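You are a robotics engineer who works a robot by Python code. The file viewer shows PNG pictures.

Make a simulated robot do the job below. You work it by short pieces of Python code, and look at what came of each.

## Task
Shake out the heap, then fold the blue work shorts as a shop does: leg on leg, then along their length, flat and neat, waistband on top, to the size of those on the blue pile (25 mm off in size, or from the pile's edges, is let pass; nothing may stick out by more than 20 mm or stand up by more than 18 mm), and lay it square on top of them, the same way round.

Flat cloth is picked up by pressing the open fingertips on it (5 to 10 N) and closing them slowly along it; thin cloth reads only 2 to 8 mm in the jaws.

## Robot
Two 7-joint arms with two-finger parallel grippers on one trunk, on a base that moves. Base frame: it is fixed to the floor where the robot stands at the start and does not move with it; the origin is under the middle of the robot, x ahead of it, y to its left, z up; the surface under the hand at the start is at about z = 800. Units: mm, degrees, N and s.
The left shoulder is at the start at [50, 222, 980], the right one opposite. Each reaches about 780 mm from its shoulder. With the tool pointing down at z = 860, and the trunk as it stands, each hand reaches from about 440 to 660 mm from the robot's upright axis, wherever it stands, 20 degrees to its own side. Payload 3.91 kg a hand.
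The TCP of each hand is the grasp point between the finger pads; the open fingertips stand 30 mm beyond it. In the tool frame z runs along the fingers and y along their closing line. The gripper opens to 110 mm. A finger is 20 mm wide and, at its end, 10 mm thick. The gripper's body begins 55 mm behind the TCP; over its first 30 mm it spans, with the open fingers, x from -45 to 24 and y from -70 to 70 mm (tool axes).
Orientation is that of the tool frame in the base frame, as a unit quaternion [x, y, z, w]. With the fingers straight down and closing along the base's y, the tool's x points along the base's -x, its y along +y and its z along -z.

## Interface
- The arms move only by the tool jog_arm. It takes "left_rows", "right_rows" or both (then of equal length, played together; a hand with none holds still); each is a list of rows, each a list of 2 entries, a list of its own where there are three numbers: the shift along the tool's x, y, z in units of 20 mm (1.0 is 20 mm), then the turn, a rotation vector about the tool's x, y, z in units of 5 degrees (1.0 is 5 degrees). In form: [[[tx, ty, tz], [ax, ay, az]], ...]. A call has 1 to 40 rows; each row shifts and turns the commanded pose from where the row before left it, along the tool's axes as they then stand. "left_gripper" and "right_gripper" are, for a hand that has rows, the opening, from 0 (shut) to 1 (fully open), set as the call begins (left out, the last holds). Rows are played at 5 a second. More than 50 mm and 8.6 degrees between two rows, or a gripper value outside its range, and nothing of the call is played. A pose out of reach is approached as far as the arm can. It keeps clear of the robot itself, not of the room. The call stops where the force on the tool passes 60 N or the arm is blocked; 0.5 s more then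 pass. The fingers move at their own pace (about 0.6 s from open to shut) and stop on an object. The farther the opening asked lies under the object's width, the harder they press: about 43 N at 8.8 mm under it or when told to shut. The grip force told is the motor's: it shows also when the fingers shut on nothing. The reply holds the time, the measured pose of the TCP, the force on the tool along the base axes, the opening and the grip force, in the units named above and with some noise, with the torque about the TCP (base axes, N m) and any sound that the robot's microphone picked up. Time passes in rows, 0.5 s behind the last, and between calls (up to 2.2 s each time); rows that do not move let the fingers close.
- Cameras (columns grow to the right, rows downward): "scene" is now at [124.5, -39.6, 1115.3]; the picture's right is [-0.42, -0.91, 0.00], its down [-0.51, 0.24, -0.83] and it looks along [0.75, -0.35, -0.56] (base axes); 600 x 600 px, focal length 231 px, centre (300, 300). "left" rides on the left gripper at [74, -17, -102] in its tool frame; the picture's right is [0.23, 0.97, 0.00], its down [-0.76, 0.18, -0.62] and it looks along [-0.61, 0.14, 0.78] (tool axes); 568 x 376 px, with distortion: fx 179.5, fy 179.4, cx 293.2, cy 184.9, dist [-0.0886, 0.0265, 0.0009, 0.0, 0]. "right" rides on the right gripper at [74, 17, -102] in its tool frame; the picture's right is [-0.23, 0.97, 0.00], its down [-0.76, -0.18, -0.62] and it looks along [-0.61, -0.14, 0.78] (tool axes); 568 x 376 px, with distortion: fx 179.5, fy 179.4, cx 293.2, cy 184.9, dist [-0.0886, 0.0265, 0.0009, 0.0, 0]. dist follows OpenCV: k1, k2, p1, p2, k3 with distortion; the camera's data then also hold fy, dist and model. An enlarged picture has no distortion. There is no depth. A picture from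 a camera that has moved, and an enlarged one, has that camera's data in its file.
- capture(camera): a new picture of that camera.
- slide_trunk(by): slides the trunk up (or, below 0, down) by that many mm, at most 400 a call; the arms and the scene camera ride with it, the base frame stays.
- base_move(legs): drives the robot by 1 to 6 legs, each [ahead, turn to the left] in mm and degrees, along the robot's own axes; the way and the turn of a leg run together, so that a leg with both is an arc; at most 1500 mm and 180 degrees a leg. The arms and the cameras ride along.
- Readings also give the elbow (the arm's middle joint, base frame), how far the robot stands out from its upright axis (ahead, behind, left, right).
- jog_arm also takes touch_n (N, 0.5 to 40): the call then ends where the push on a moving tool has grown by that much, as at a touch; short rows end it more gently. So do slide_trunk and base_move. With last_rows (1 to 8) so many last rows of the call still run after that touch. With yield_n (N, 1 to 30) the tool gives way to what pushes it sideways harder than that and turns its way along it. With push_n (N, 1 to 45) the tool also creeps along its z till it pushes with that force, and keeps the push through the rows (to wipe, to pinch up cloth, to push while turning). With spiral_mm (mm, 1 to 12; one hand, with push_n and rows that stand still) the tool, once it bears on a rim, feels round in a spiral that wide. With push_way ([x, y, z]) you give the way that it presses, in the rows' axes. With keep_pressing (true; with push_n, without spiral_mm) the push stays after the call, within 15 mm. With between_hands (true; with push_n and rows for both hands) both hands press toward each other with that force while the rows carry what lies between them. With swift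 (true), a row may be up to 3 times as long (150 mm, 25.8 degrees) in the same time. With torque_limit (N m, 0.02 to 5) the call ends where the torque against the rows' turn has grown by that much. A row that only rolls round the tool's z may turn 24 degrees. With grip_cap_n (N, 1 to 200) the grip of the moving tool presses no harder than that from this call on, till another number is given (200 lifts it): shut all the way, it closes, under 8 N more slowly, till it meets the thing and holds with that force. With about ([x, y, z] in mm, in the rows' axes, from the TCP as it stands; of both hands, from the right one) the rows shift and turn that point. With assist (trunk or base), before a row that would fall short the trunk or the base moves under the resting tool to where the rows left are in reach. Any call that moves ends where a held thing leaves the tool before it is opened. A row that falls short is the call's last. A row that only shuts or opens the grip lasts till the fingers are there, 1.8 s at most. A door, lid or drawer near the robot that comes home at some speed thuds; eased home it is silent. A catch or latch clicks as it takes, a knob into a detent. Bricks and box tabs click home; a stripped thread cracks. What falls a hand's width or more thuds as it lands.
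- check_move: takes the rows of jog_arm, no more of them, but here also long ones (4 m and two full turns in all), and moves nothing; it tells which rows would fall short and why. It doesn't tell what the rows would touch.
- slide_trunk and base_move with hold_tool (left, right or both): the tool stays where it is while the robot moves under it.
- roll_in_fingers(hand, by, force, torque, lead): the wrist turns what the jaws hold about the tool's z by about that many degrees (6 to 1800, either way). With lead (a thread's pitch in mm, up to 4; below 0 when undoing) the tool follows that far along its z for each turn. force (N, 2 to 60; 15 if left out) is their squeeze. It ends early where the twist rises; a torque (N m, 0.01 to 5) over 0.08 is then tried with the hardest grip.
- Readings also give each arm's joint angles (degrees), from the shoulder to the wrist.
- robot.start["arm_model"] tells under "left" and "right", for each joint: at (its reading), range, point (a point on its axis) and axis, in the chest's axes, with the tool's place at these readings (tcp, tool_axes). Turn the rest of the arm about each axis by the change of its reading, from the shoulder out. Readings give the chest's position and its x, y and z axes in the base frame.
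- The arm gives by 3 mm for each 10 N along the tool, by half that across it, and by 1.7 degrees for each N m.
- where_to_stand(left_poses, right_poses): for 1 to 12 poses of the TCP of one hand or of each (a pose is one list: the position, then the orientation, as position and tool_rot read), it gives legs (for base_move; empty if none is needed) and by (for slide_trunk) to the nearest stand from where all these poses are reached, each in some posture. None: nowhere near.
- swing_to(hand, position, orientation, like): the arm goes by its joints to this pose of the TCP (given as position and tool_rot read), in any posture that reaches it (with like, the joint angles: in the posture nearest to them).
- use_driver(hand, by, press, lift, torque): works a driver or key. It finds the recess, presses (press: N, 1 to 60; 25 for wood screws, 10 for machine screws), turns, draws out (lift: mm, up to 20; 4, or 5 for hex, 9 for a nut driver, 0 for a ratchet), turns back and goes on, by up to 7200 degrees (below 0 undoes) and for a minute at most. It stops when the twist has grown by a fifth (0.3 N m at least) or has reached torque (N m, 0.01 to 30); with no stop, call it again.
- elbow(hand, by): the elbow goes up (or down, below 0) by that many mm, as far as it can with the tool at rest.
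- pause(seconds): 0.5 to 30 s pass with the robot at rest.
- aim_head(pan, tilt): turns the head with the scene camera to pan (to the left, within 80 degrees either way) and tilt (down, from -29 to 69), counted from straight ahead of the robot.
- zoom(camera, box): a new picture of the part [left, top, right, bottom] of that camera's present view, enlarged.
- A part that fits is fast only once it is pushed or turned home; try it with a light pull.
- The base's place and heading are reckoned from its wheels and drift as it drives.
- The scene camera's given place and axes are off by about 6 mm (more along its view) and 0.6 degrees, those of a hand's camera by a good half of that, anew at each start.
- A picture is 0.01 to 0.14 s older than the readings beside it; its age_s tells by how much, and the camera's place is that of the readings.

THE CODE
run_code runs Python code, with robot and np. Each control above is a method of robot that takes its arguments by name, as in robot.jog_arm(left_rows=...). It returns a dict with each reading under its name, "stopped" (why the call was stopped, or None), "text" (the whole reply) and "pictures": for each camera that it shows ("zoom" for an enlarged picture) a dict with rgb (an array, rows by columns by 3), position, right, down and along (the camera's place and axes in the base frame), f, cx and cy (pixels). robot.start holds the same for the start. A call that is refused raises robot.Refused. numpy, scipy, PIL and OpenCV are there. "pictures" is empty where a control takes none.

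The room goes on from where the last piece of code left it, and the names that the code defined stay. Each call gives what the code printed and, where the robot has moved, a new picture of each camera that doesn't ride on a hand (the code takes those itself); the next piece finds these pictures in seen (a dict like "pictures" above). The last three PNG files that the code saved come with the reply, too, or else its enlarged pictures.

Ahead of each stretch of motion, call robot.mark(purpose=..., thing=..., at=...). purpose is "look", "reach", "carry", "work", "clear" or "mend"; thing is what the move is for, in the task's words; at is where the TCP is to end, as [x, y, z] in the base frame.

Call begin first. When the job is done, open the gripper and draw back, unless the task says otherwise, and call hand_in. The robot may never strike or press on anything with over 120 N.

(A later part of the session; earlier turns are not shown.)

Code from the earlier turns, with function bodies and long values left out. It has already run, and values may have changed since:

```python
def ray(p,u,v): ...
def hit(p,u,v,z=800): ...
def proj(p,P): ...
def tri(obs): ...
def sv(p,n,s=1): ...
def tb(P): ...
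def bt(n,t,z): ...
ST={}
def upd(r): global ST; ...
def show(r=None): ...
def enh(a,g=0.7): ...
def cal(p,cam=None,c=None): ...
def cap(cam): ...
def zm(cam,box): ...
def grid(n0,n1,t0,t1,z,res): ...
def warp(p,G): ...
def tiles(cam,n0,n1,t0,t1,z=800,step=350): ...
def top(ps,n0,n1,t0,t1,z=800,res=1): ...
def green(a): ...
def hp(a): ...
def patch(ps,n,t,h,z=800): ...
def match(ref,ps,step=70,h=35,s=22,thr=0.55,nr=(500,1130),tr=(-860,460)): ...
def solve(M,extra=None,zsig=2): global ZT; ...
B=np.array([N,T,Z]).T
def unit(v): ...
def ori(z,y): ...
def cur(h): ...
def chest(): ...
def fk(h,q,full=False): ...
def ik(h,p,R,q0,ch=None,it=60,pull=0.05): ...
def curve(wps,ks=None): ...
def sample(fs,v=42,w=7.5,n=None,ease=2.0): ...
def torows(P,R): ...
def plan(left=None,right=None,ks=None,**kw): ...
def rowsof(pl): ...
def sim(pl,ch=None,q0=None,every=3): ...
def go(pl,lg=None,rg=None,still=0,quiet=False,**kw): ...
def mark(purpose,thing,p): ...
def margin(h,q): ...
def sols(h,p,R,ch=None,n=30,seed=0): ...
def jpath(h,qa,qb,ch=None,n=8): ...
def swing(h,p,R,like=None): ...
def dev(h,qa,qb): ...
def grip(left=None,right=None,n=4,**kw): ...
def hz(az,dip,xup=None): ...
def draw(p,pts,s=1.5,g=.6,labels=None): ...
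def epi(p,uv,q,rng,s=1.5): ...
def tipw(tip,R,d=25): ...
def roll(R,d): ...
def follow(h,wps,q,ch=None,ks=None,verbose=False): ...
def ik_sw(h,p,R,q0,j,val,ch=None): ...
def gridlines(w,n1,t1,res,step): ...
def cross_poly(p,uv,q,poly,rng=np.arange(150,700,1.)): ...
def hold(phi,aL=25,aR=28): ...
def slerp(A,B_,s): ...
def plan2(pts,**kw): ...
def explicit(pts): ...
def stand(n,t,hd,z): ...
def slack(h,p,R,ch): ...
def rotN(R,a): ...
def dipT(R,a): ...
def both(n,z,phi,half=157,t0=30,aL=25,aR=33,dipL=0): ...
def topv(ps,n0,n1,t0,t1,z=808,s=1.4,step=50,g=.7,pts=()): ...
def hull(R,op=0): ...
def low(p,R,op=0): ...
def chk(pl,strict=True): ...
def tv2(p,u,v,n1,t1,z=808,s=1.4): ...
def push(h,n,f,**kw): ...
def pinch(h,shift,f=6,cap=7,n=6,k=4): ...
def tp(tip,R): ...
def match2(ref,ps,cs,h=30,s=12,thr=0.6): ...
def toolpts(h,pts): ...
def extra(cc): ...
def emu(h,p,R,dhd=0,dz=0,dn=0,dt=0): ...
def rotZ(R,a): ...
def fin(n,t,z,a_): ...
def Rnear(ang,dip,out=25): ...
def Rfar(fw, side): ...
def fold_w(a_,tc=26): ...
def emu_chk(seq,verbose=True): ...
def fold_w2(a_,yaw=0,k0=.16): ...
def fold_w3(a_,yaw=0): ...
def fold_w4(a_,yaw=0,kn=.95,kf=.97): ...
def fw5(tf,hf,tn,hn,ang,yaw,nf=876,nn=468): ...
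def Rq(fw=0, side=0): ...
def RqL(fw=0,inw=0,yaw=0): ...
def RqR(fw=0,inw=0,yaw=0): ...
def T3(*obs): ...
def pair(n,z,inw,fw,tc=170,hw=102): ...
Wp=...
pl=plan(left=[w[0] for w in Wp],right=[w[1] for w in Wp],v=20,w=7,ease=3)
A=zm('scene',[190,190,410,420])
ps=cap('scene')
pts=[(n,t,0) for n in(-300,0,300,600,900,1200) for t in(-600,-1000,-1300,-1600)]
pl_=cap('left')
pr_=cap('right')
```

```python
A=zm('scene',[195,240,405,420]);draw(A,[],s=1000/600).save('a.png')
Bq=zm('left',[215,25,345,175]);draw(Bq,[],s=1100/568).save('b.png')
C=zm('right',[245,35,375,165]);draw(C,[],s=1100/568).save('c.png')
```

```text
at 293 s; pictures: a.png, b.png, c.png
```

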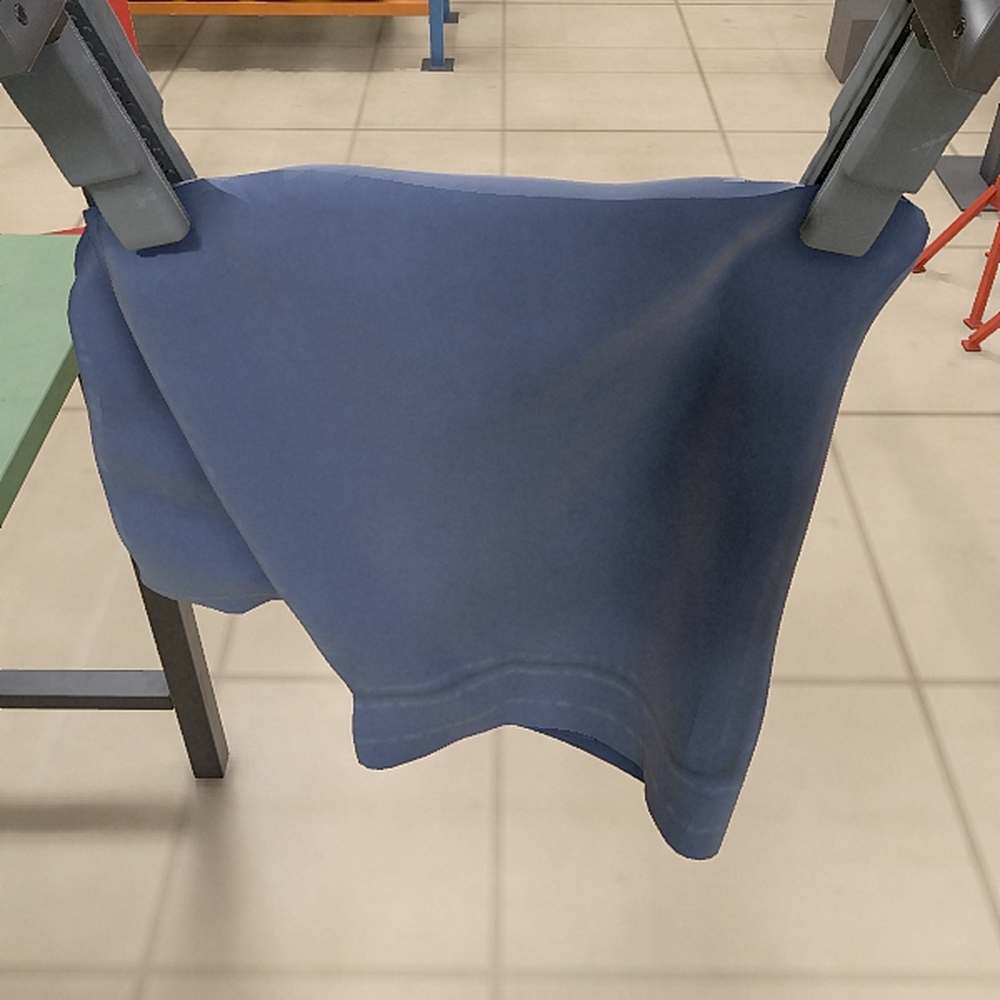

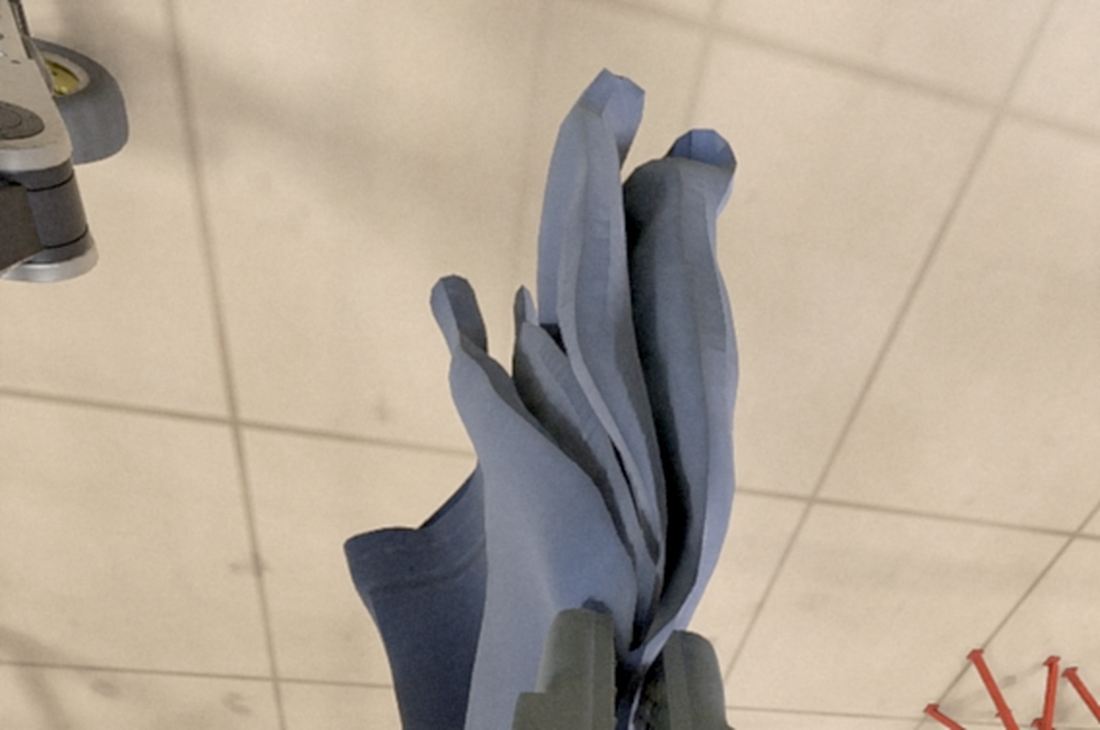

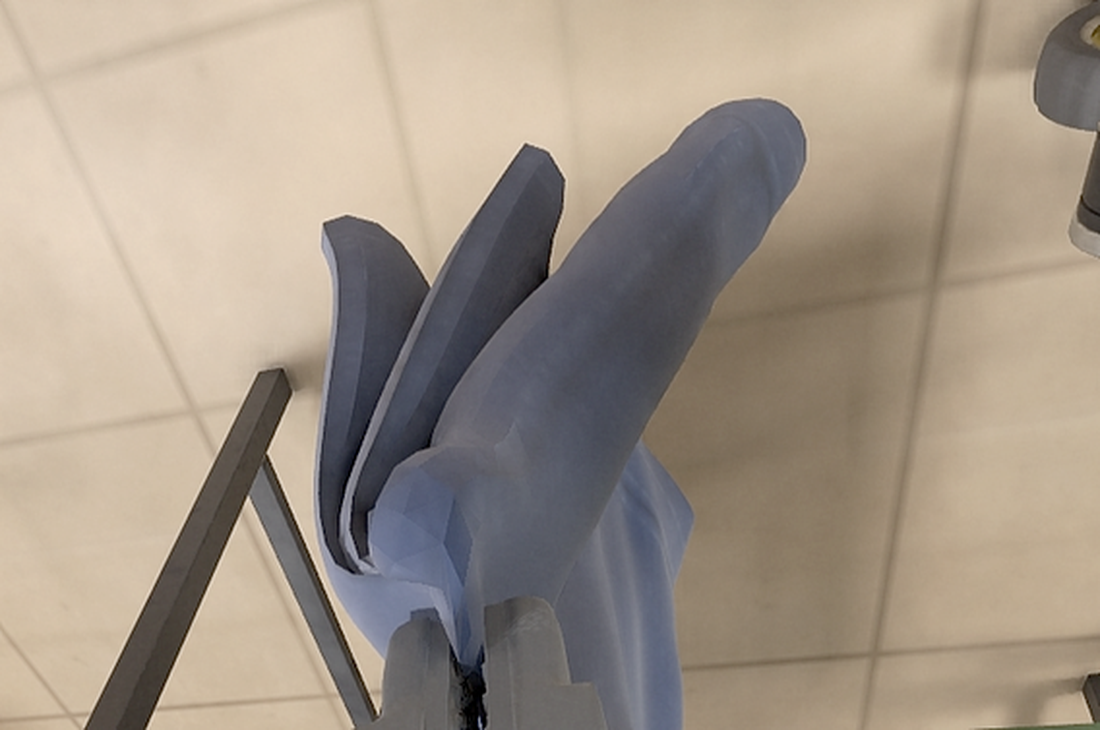

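```python
def tips():
    o=[]
    for h in('left','right'):
        p,R=cur(h);o.append(p+30*R[:,2])
    return o
def loc(P):
    l,r_=tips();m=(l+r_)/2;y=unit(np.r_[(l-r_)[:2],0]);x=np.cross(y,[0,0,1]);d=np.array(P)-m
    return np.array([d@x,d@y,d[2]]).round(0)
ka=.6;kb=568/1100
def TL(*obs):
    X,e=tri(obs);return loc(tb(X)),np.round(e,1)
print(tips())
print('centre fold waist (A,C)',TL((A,705*ka,858*ka),(C,775*kb,103*kb)))
print('centre fold waist (A,B)',TL((A,700*ka,860*ka),(Bq,345*kb,548*kb)))
print('outer waist corner',TL((A,362*ka,765*ka),(Bq,443*kb,277*kb)))
print('inner leg outer hem',TL((A,143*ka,585*ka),(Bq,606*kb,70*kb)))
for nm,p,uv in(('hemL inner leg',Bq,(606,70)),('hemL outer leg',Bq,(705,130)),('hemR inner leg',C,(535,146)),('hemR outer leg',C,(340,218))):
    d=ray(p,*(np.array(uv)*kb));print(nm,[loc(tb(p['position']+d*k)) for k in(300,320,340)])
```

```text
[array([ 232.5786782 , -329.78219656, 1150.30958453]), array([  24.9572745 , -328.14419541, 1150.00292574])]
centre fold waist (A,C) (array([ -63.,  -90., -265.]), array([0.5, 0.5]))
centre fold waist (A,B) (array([ -71.,  -84., -251.]), array([0., 0.]))
outer waist corner (array([ -31.,   56., -252.]), array([0.5, 0.5]))
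inner leg outer hem (array([   6.,  147., -181.]), array([1., 1.]))
hemL inner leg [array([   9.,  144., -190.]), array([  12.,  140., -209.]), array([  15.,  136., -229.])]
hemL outer leg [array([  39.,  139., -182.]), array([  44.,  134., -201.]), array([  49.,  130., -220.])]
hemR inner leg [array([   3., -119., -176.]), array([   6., -113., -195.]), array([   8., -107., -214.])]
hemR outer leg [array([  55., -115., -163.]), array([  61., -110., -181.]), array([  67., -104., -199.])]
at 293 s; pictures: none, as the robot has not moved
```

```python
mark('carry','blue work shorts',[910,-1380,1179])
r=upd(robot.base_move(legs=[[1035,0],[550,90]]));show()
print([x for x in r['text'].split('\n') if x.split(':')[0] not in robot.start])
ps=cap('scene')
pts=[(n,t,0) for n in(600,900,1200,1500) for t in(-1000,-1300,-1600)]+[(460,-902,800),(1159,-902,800),(1159,-500,800)]
draw(ps,pts,s=1.8,labels=[f'{p[0]},{p[1]}' for p in pts]).save('a.png')
pl_=cap('left');draw(pl_,pts,s=1.8,labels=[f'{p[0]},{p[1]}' for p in pts]).save('b.png')
pr_=cap('right');draw(pr_,pts,s=1.8,labels=[f'{p[0]},{p[1]}' for p in pts]).save('c.png')
```

```text
t 302.3 stopped None
left ntz [  908.1 -1177.3  1178.7] rot [0.836, 0.527, -0.058, 0.14] F [1.0, -2.0, -1.1] open 6.4 grip 17.7 q [89.7, 37.2, -59.9, 104.4, 93.7, -101.9, -22.9] elb [ 776. -899. 1218.]
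right ntz [  900.4 -1398.8  1178.2] rot [-0.541, 0.828, -0.012, 0.148] F [-1.3, 0.1, -3.7] open 3.5 grip 43.2 q [90.4, 36.1, -60.8, 104.5, 93.4, -102.0, -22.5] elb [  758. -1670.  1221.]
base nt [  464. -1278.] -25.0 chest [-78.9, -1359.8, 1209.3] out [480.0, 290.0, 460.0, 450.0] head [0.1, 38.0]
['cut short: leg 2']
at 304 s; pictures: scene, a.png, b.png, c.png
```

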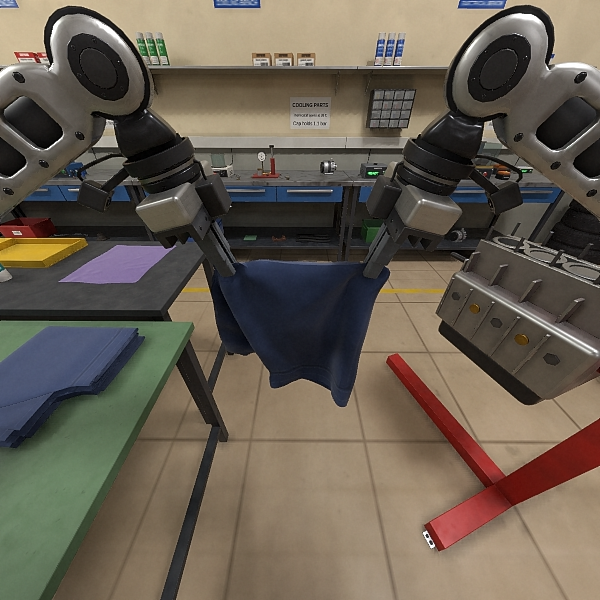

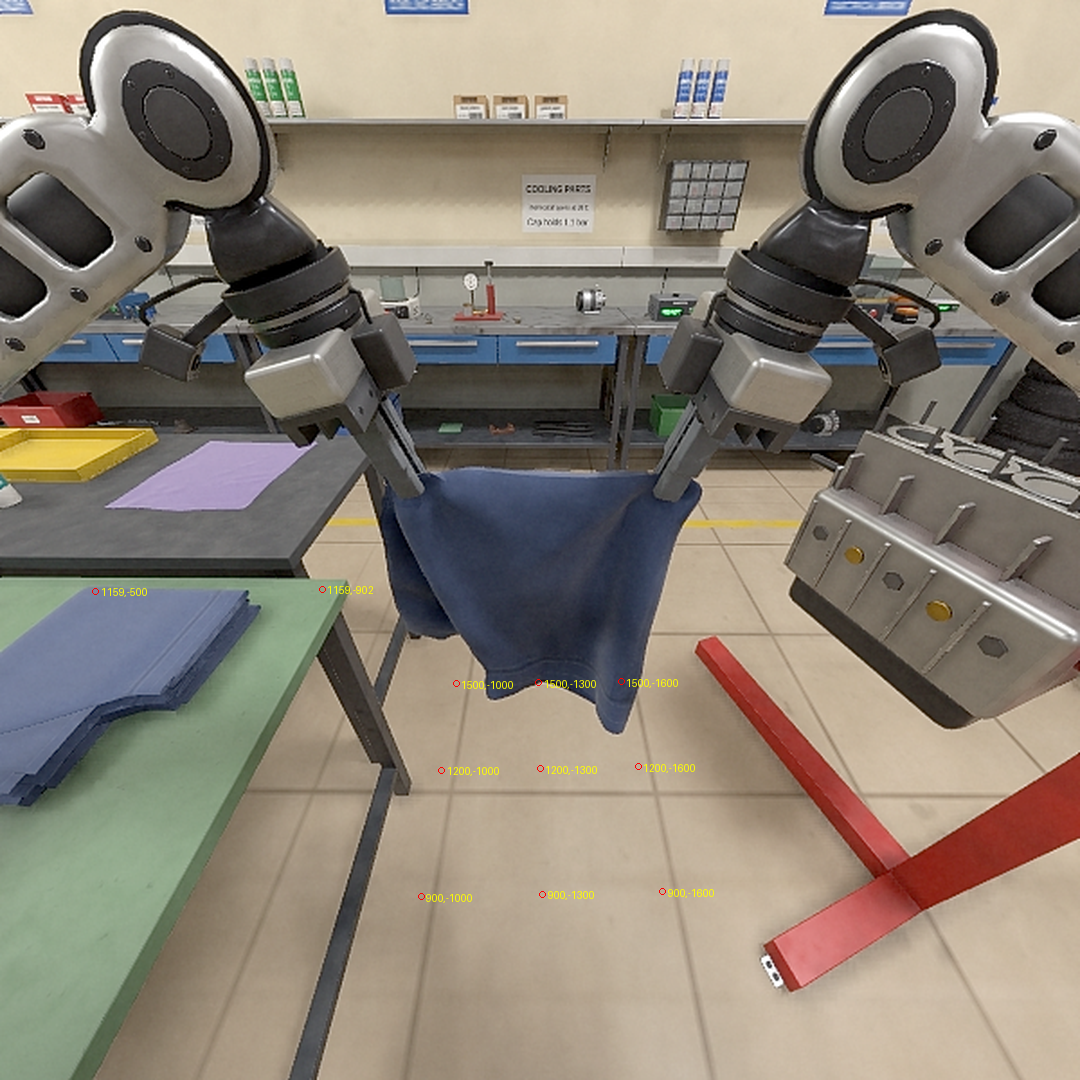

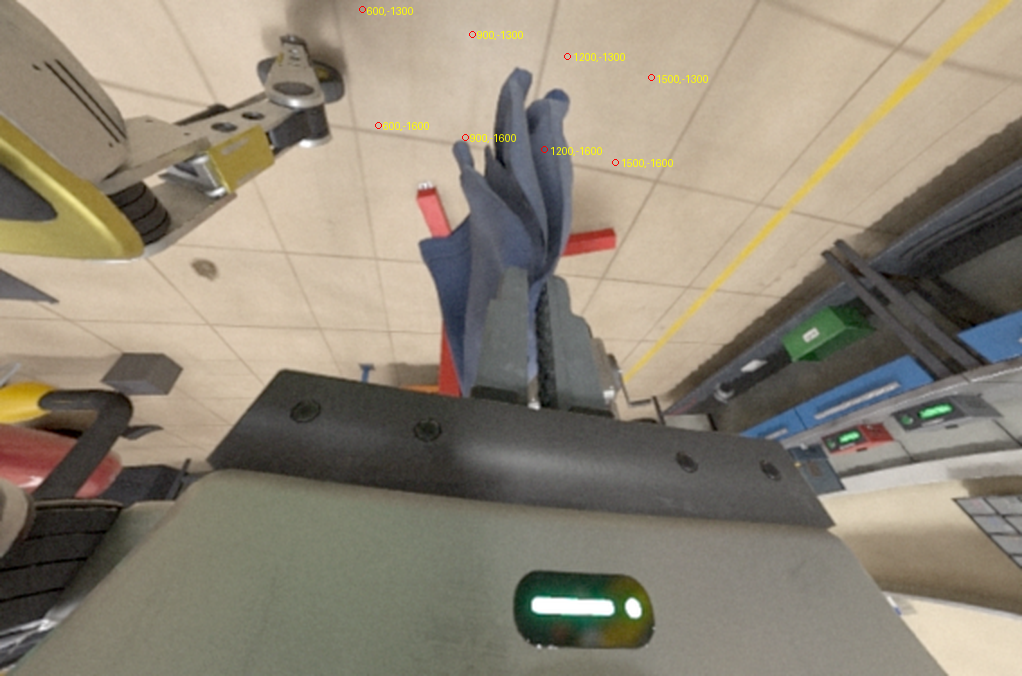

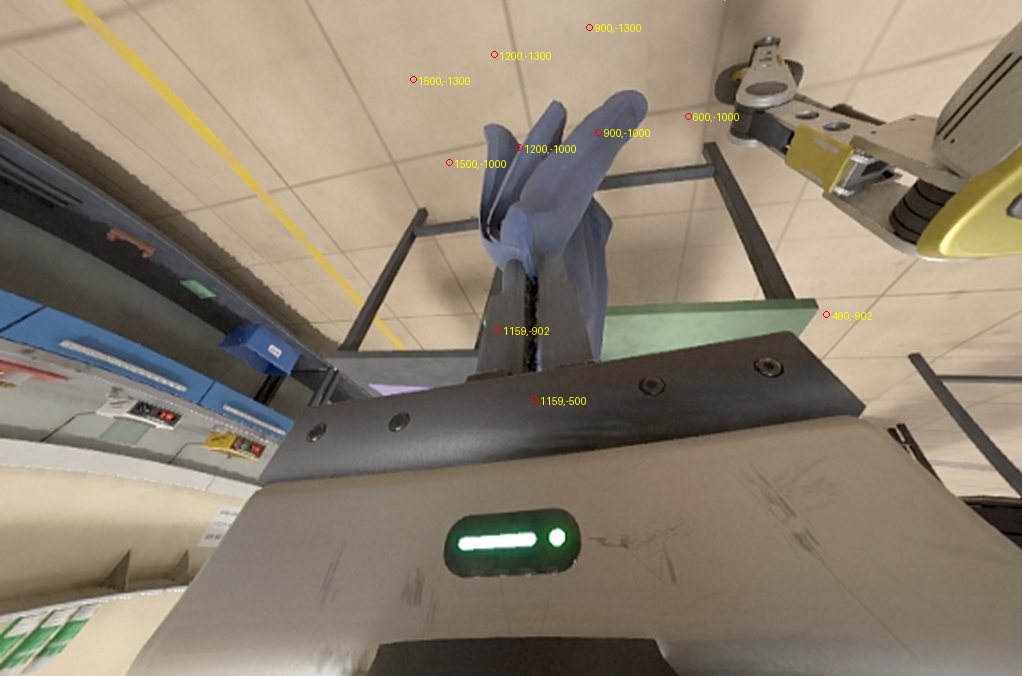

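```python
print(r['text'][-600:])
Bq2=zm('left',[215,25,345,175]);draw(Bq2,[],s=1100/568).save('b.png')
r=upd(robot.aim_head(pan=35,tilt=48))
ps=cap('scene')
uv=proj(ps,np.array([B@np.array(p,float) for p in[(830,-530,850),(1130,-530,850),(1130,-810,850),(830,-810,800)]]));print(uv.round())
lo=uv.min(0)-25;hi=uv.max(0)+25
P2=zm('scene',[*lo,*hi]);draw(P2,[],s=1100/600).save('a.png')
topv([ps,P2],700,1260,-1000,-440,z=800.5,s=1.8,step=50).save('c.png')
```

```text
ion: [270.8, -1641.3, 1178.2]
right_tool_rot: [-0.541, 0.828, -0.012, 0.148]
right_ft_force: [-1.3, 0.1, -3.7]
right_torque: [0.23, -0.34, -0.17]
right_opening: 3.5
right_grip_force: 43.2
right_joint angles: [90.4, 36.1, -60.8, 104.5, 93.4, -102.0, -22.5]
right_elbow: [32.0, -1834.0, 1221.0]
trunk travel left (down, up): [-451.0, 31.0]
robot x, y, heading: [-82.0, -1357.4, -25.0]
stands out: [480.0, 290.0, 460.0, 450.0]
chest position: [-78.9, -1359.8, 1209.3]
chest axes: [[0.9064, -0.4224, -0.0002], [0.4224, 0.9064, 0.0003], [0.0001, -0.0003, 1.0]]
head pan, tilt: [0.1, 38.0]
cut short: leg 2
[[161. 261.]
 [230. 222.]
 [287. 245.]
 [227. 308.]]
at 306 s; pictures: scene, b.png, a.png, c.png
```

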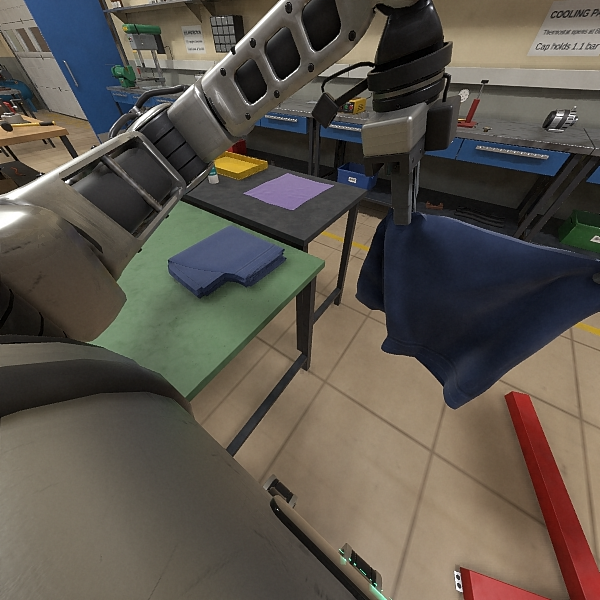

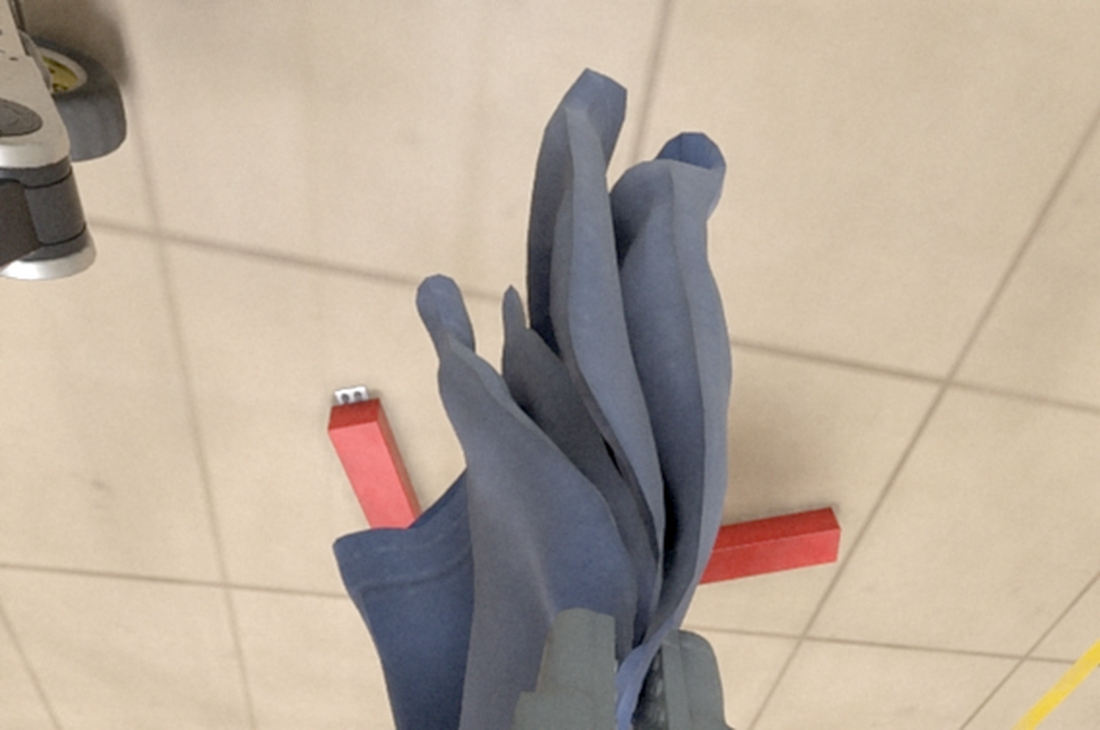

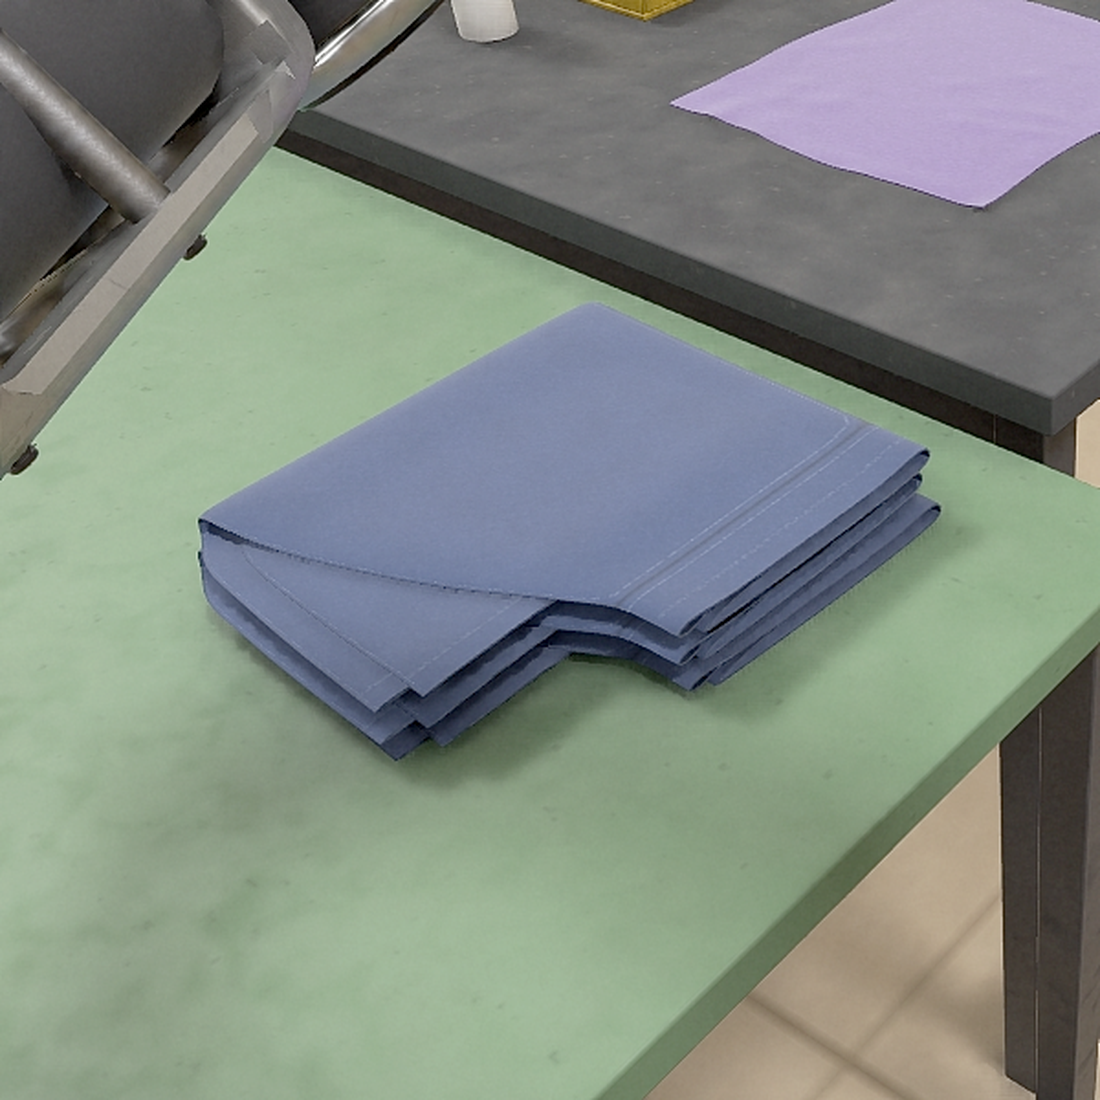

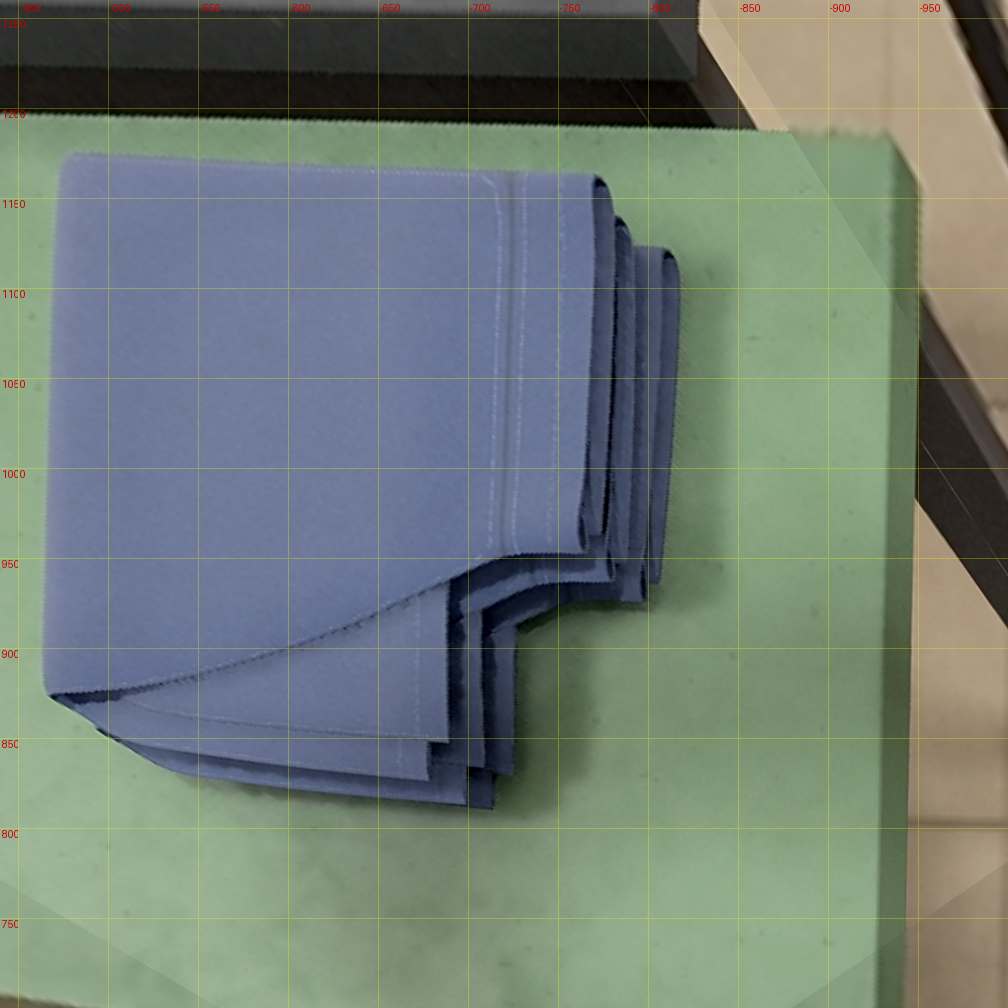

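```python
r=upd(robot.aim_head(pan=0,tilt=55))
mark('carry','blue work shorts',[1090,-680,1179])
r=upd(robot.base_move(legs=[[320,0],[275,89.1]]));show()
print([x for x in r['text'].split('\n') if x.split(':')[0] not in robot.start])
ps=cap('scene');draw(ps,[],s=1.8).save('a.png')
pl_=cap('left');draw(pl_,[],s=1.8).save('b.png')
pr_=cap('right');draw(pr_,[],s=1.8).save('c.png')
```

```text
t 316.1 stopped stopped in leg 2: the robot was blocked (the scanner: something stands in the base's way); the commanded pose is now the measured one
left ntz [1088.7 -777.4 1178.2] rot [0.474, 0.867, 0.017, 0.151] F [1.7, -0.1, 0.9] open 6.1 grip 16.5 q [89.6, 37.3, -59.9, 104.5, 93.7, -101.9, -23.0] elb [ 782. -745. 1218.]
right ntz [1272.9 -900.3 1178. ] rot [0.876, -0.459, -0.062, -0.135] F [1.1, -0.9, -3.3] open 3.5 grip 43.1 q [90.4, 36.1, -60.8, 104.6, 93.4, -101.9, -22.4] elb [ 1429. -1165.  1221.]
base nt [  949. -1206.] 33.5 chest [387.7, -1481.7, 1209.3] out [480.0, 290.0, 460.0, 450.0] head [0.1, 55.0]
['stops so far: 1', "stopped in leg 2: the robot was blocked (the scanner: something stands in the base's way); the commanded pose is now the measured one"]
at 317 s; pictures: scene, a.png, b.png, c.png
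```

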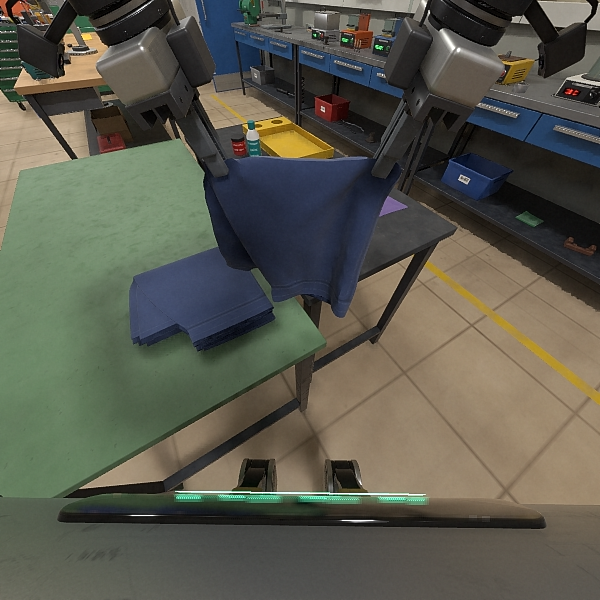

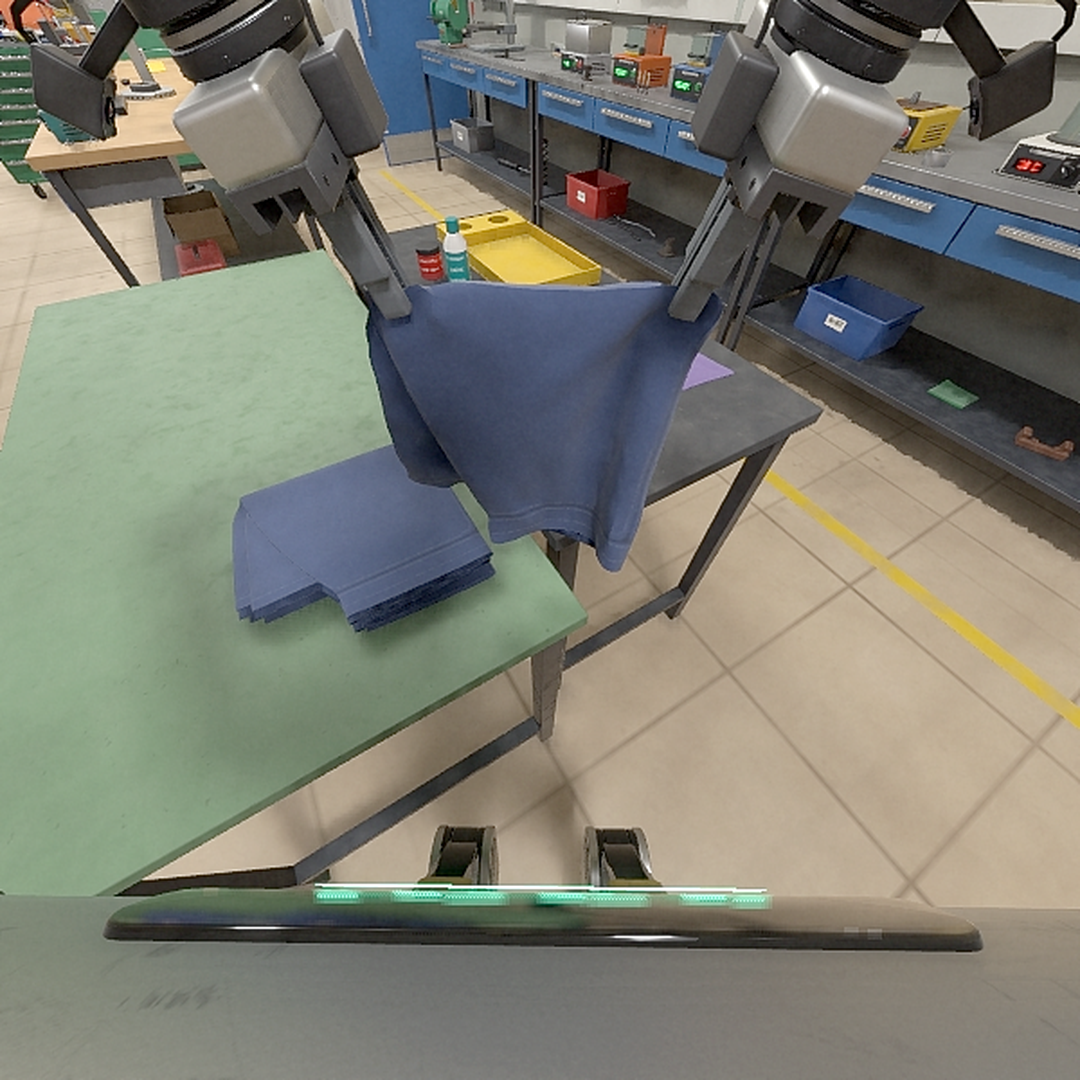

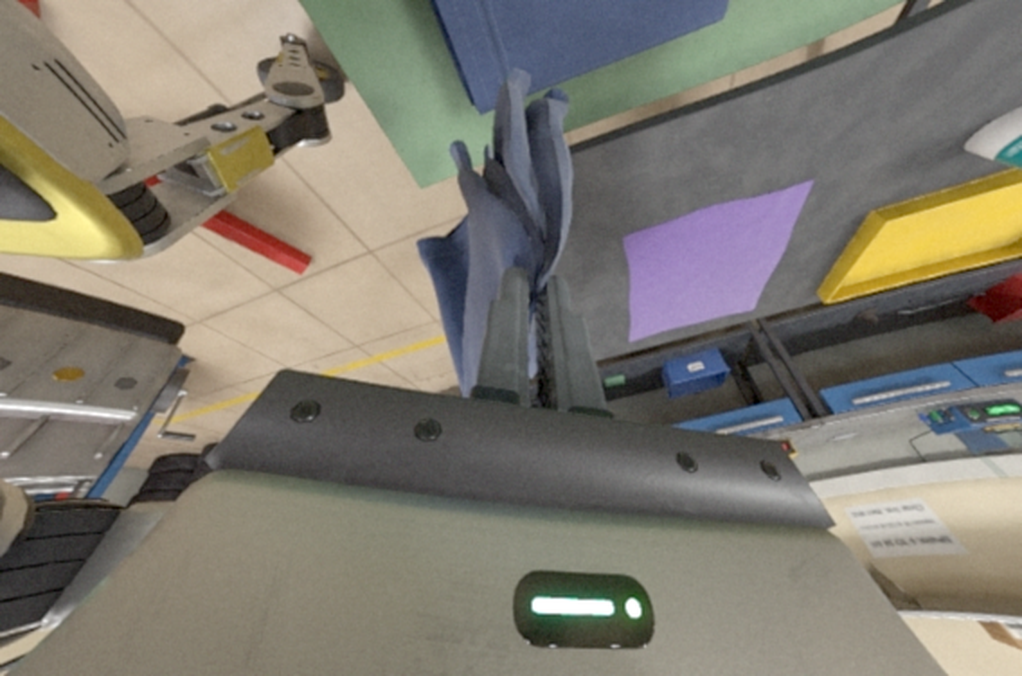

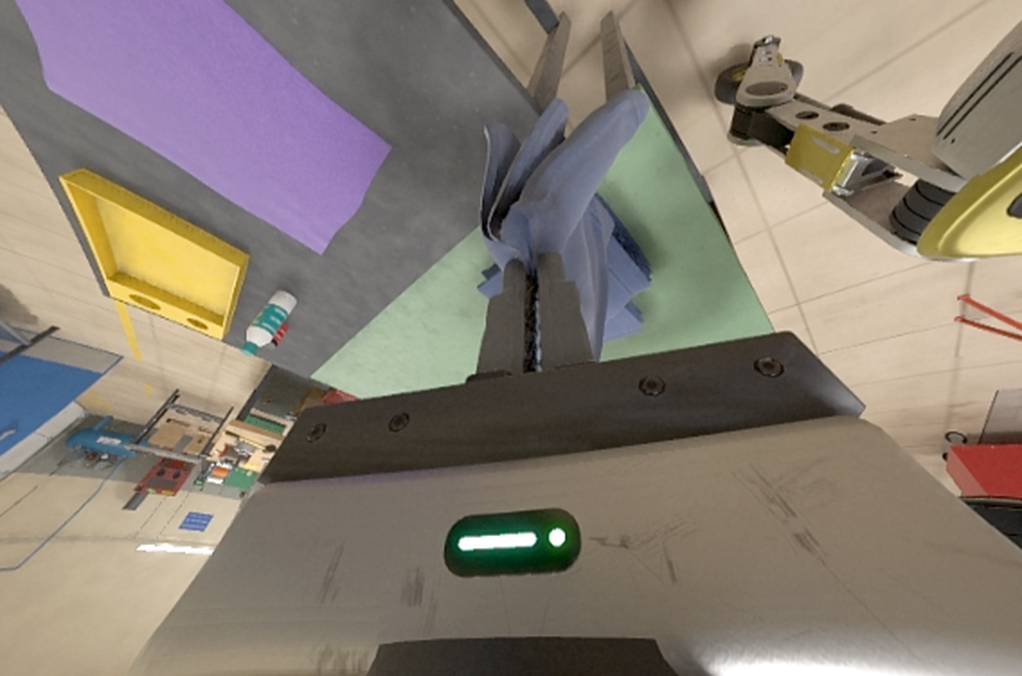

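```python
P3=zm('scene',[115,230,295,370]);draw(P3,[],s=1100/600).save('a.png')
for nm,uv,z in(('leg foot',(545,740),0),('stretcher far',(530,728),150),('stretcher near',(300,872),150),('table corner',(586,617),800.5),('table edge',(130,885),800.5)):
    print(nm,tb(hit(ps,uv[0]/1.8,uv[1]/1.8,z)).round(0))
L3=zm('left',[225,0,430,90]);draw(L3,[],s=1100/568).save('b.png')
topv([ps,P3],750,1200,-900,-450,z=852,s=2.2,step=50).save('c.png')
```

```text
leg foot [1151. -916.    0.]
stretcher far [1118. -894.  150.]
stretcher near [ 547. -872.  150.]
table corner [1190. -939.  800.]
table edge [ 675. -929.  800.]
at 317 s; pictures: a.png, b.png, c.png
```

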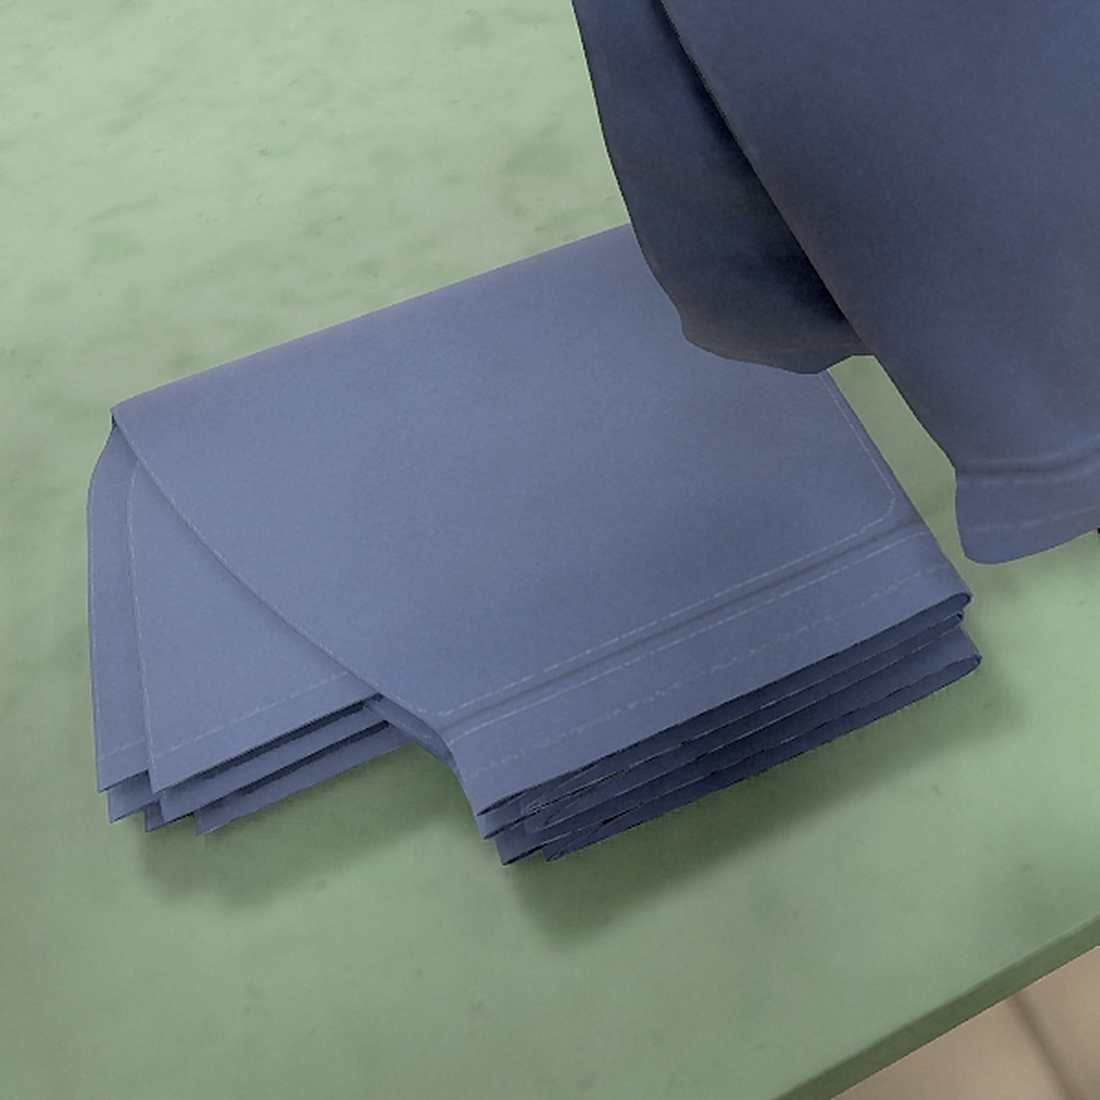

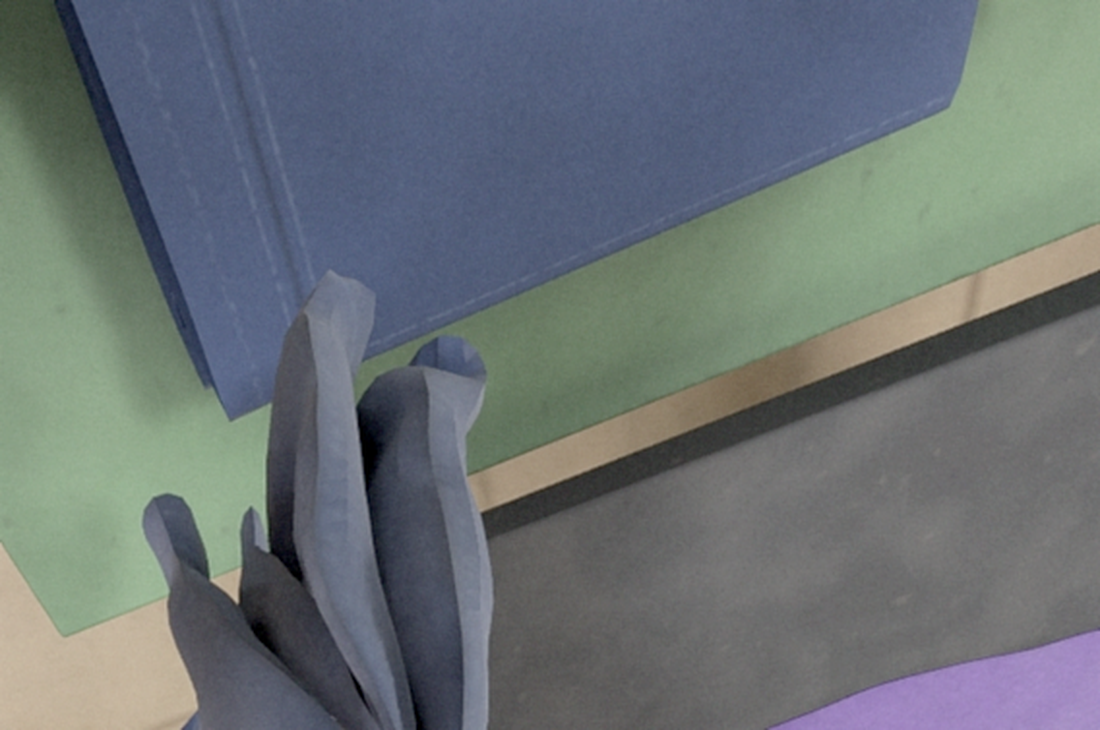

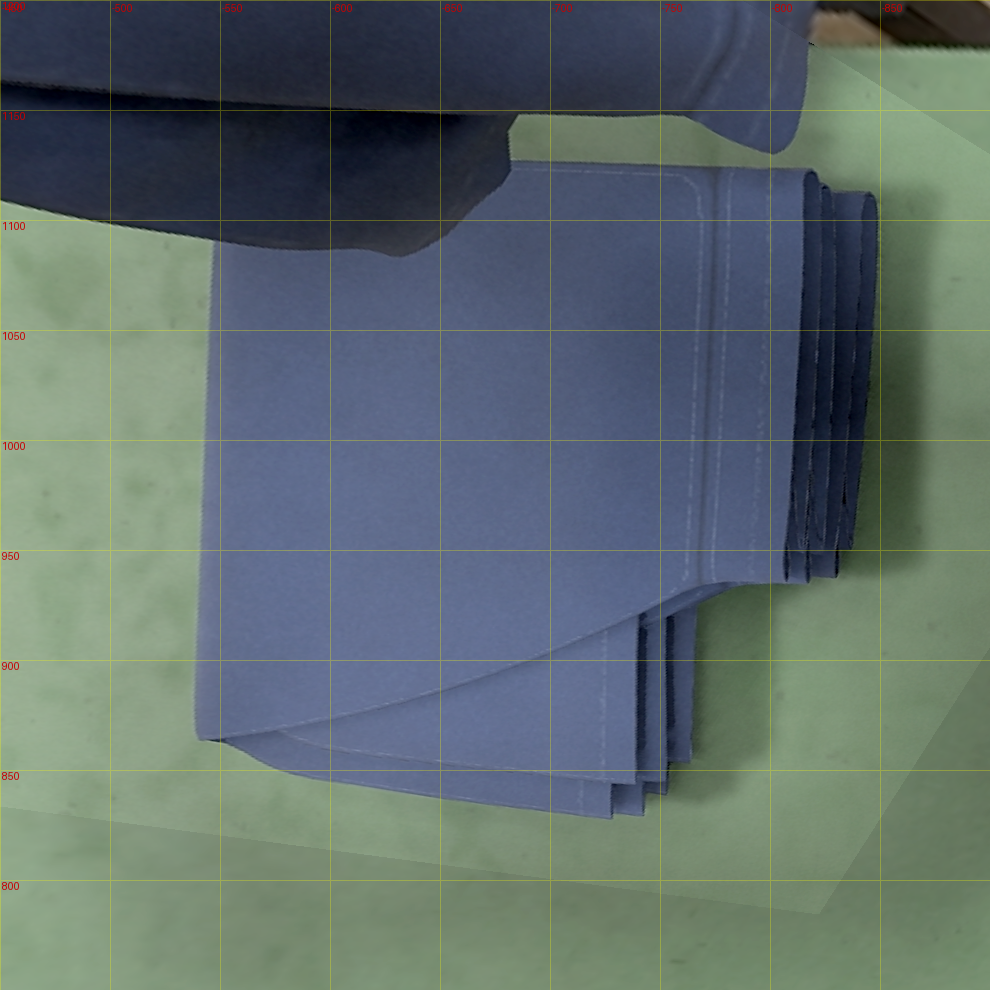

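```python
k6=600/1100;kb=568/1100
print('table corner',T3((ps,586/1.8,617/1.8),(L3,64*kb,636*kb)))
print('waist far corner',T3((P3,970*k6,597*k6),(L3,230*kb,420*kb)))
# band seam (dark line) as a line in both views
polyL=np.array([(215,0),(258,140),(300,285)])*kb
for uv in[(890,533),(850,548),(800,567),(750,588)]:
    print('band seam',cross_poly(P3,np.array(uv)*k6,L3,polyL,rng=np.arange(400,900,.5)))
polyL=np.array([(232,420),(370,360),(600,255),(948,107)])*kb
for uv in[(830,372),(870,440),(915,515)]:
    print('far edge',cross_poly(P3,np.array(uv)*k6,L3,polyL,rng=np.arange(400,900,.5)))
for z in(845,852,858): print(z,'fold far corner',tb(hit(L3,948*kb,107*kb,z)).round(0),'fold edge',tb(hit(L3,977*kb,0,z)).round(0),'near fold',tb(hit(P3,112*k6,408*k6,z)).round(0),'near waist',tb(hit(P3,478*k6,812*k6,z)).round(0),'hem1',tb(hit(P3,153*k6,795*k6,z)).round(0),'hem2',tb(hit(P3,100*k6,792*k6,z)).round(0))
```

```text
table corner (array([1192., -937.,  797.]), array([0.9, 0.9]))
waist far corner (array([1126., -809.,  836.]), array([0.5, 0.5]))
band seam (array([1115., -761.,  833.]), np.float64(29.1))
band seam (array([1096., -766.,  842.]), np.float64(1.2))
band seam (array([1075., -765.,  844.]), np.float64(0.3))
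band seam (array([1054., -764.,  844.]), np.float64(0.2))
far edge (array([1140., -640.,  805.]), np.float64(0.3))
far edge (array([1133., -704.,  823.]), np.float64(0.2))
far edge (array([1126., -763.,  838.]), np.float64(0.2))
845 fold far corner [1131. -546.  845.] fold edge [1108. -541.  845.] near fold [ 862. -531.  845.] near waist [ 935. -801.  845.] hem1 [ 841. -733.  845.] hem2 [ 826. -722.  845.]
852 fold far corner [1128. -549.  852.] fold edge [1106. -545.  852.] near fold [ 864. -540.  852.] near waist [ 937. -806.  852.] hem1 [ 844. -739.  852.] hem2 [ 828. -728.  852.]
858 fold far corner [1126. -552.  858.] fold edge [1104. -548.  858.] near fold [ 866. -548.  858.] near waist [ 938. -810.  858.] hem1 [ 846. -744.  858.] hem2 [ 831. -733.  858.]
at 317 s; pictures: none, as the robot has not moved
```

```python
L4=zm('left',[130,5,210,95]);draw(L4,[],s=1100/568).save('a.png')
R4=zm('right',[385,5,465,95]);draw(R4,[],s=1100/568).save('b.png')
S4=zm('scene',[150,380,380,510]);draw(S4,[],s=1100/600).save('c.png')
print([k for k in ST])
```

```text
['stopped', 't', 'left_position', 'left_tool_rot', 'left_ft_force', 'left_torque', 'left_opening', 'left_grip_force', 'left_joint angles', 'left_elbow', 'right_position', 'right_tool_rot', 'right_ft_force', 'right_torque', 'right_opening', 'right_grip_force', 'right_joint angles', 'right_elbow', 'trunk travel left (down, up)', 'robot x, y, heading', 'stands out', 'chest position', 'chest axes', 'head pan, tilt', 'arm_model', "left joints allow a turn about the tool's z of", "right joints allow a turn about the tool's z of", 'left_mean force', 'right_mean force', 'right hand out of reach, approached as far as the arm can', 'cut short', 'stops so far', 'stopped in leg 2']
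at 317 s; pictures: a.png, b.png, c.png
```

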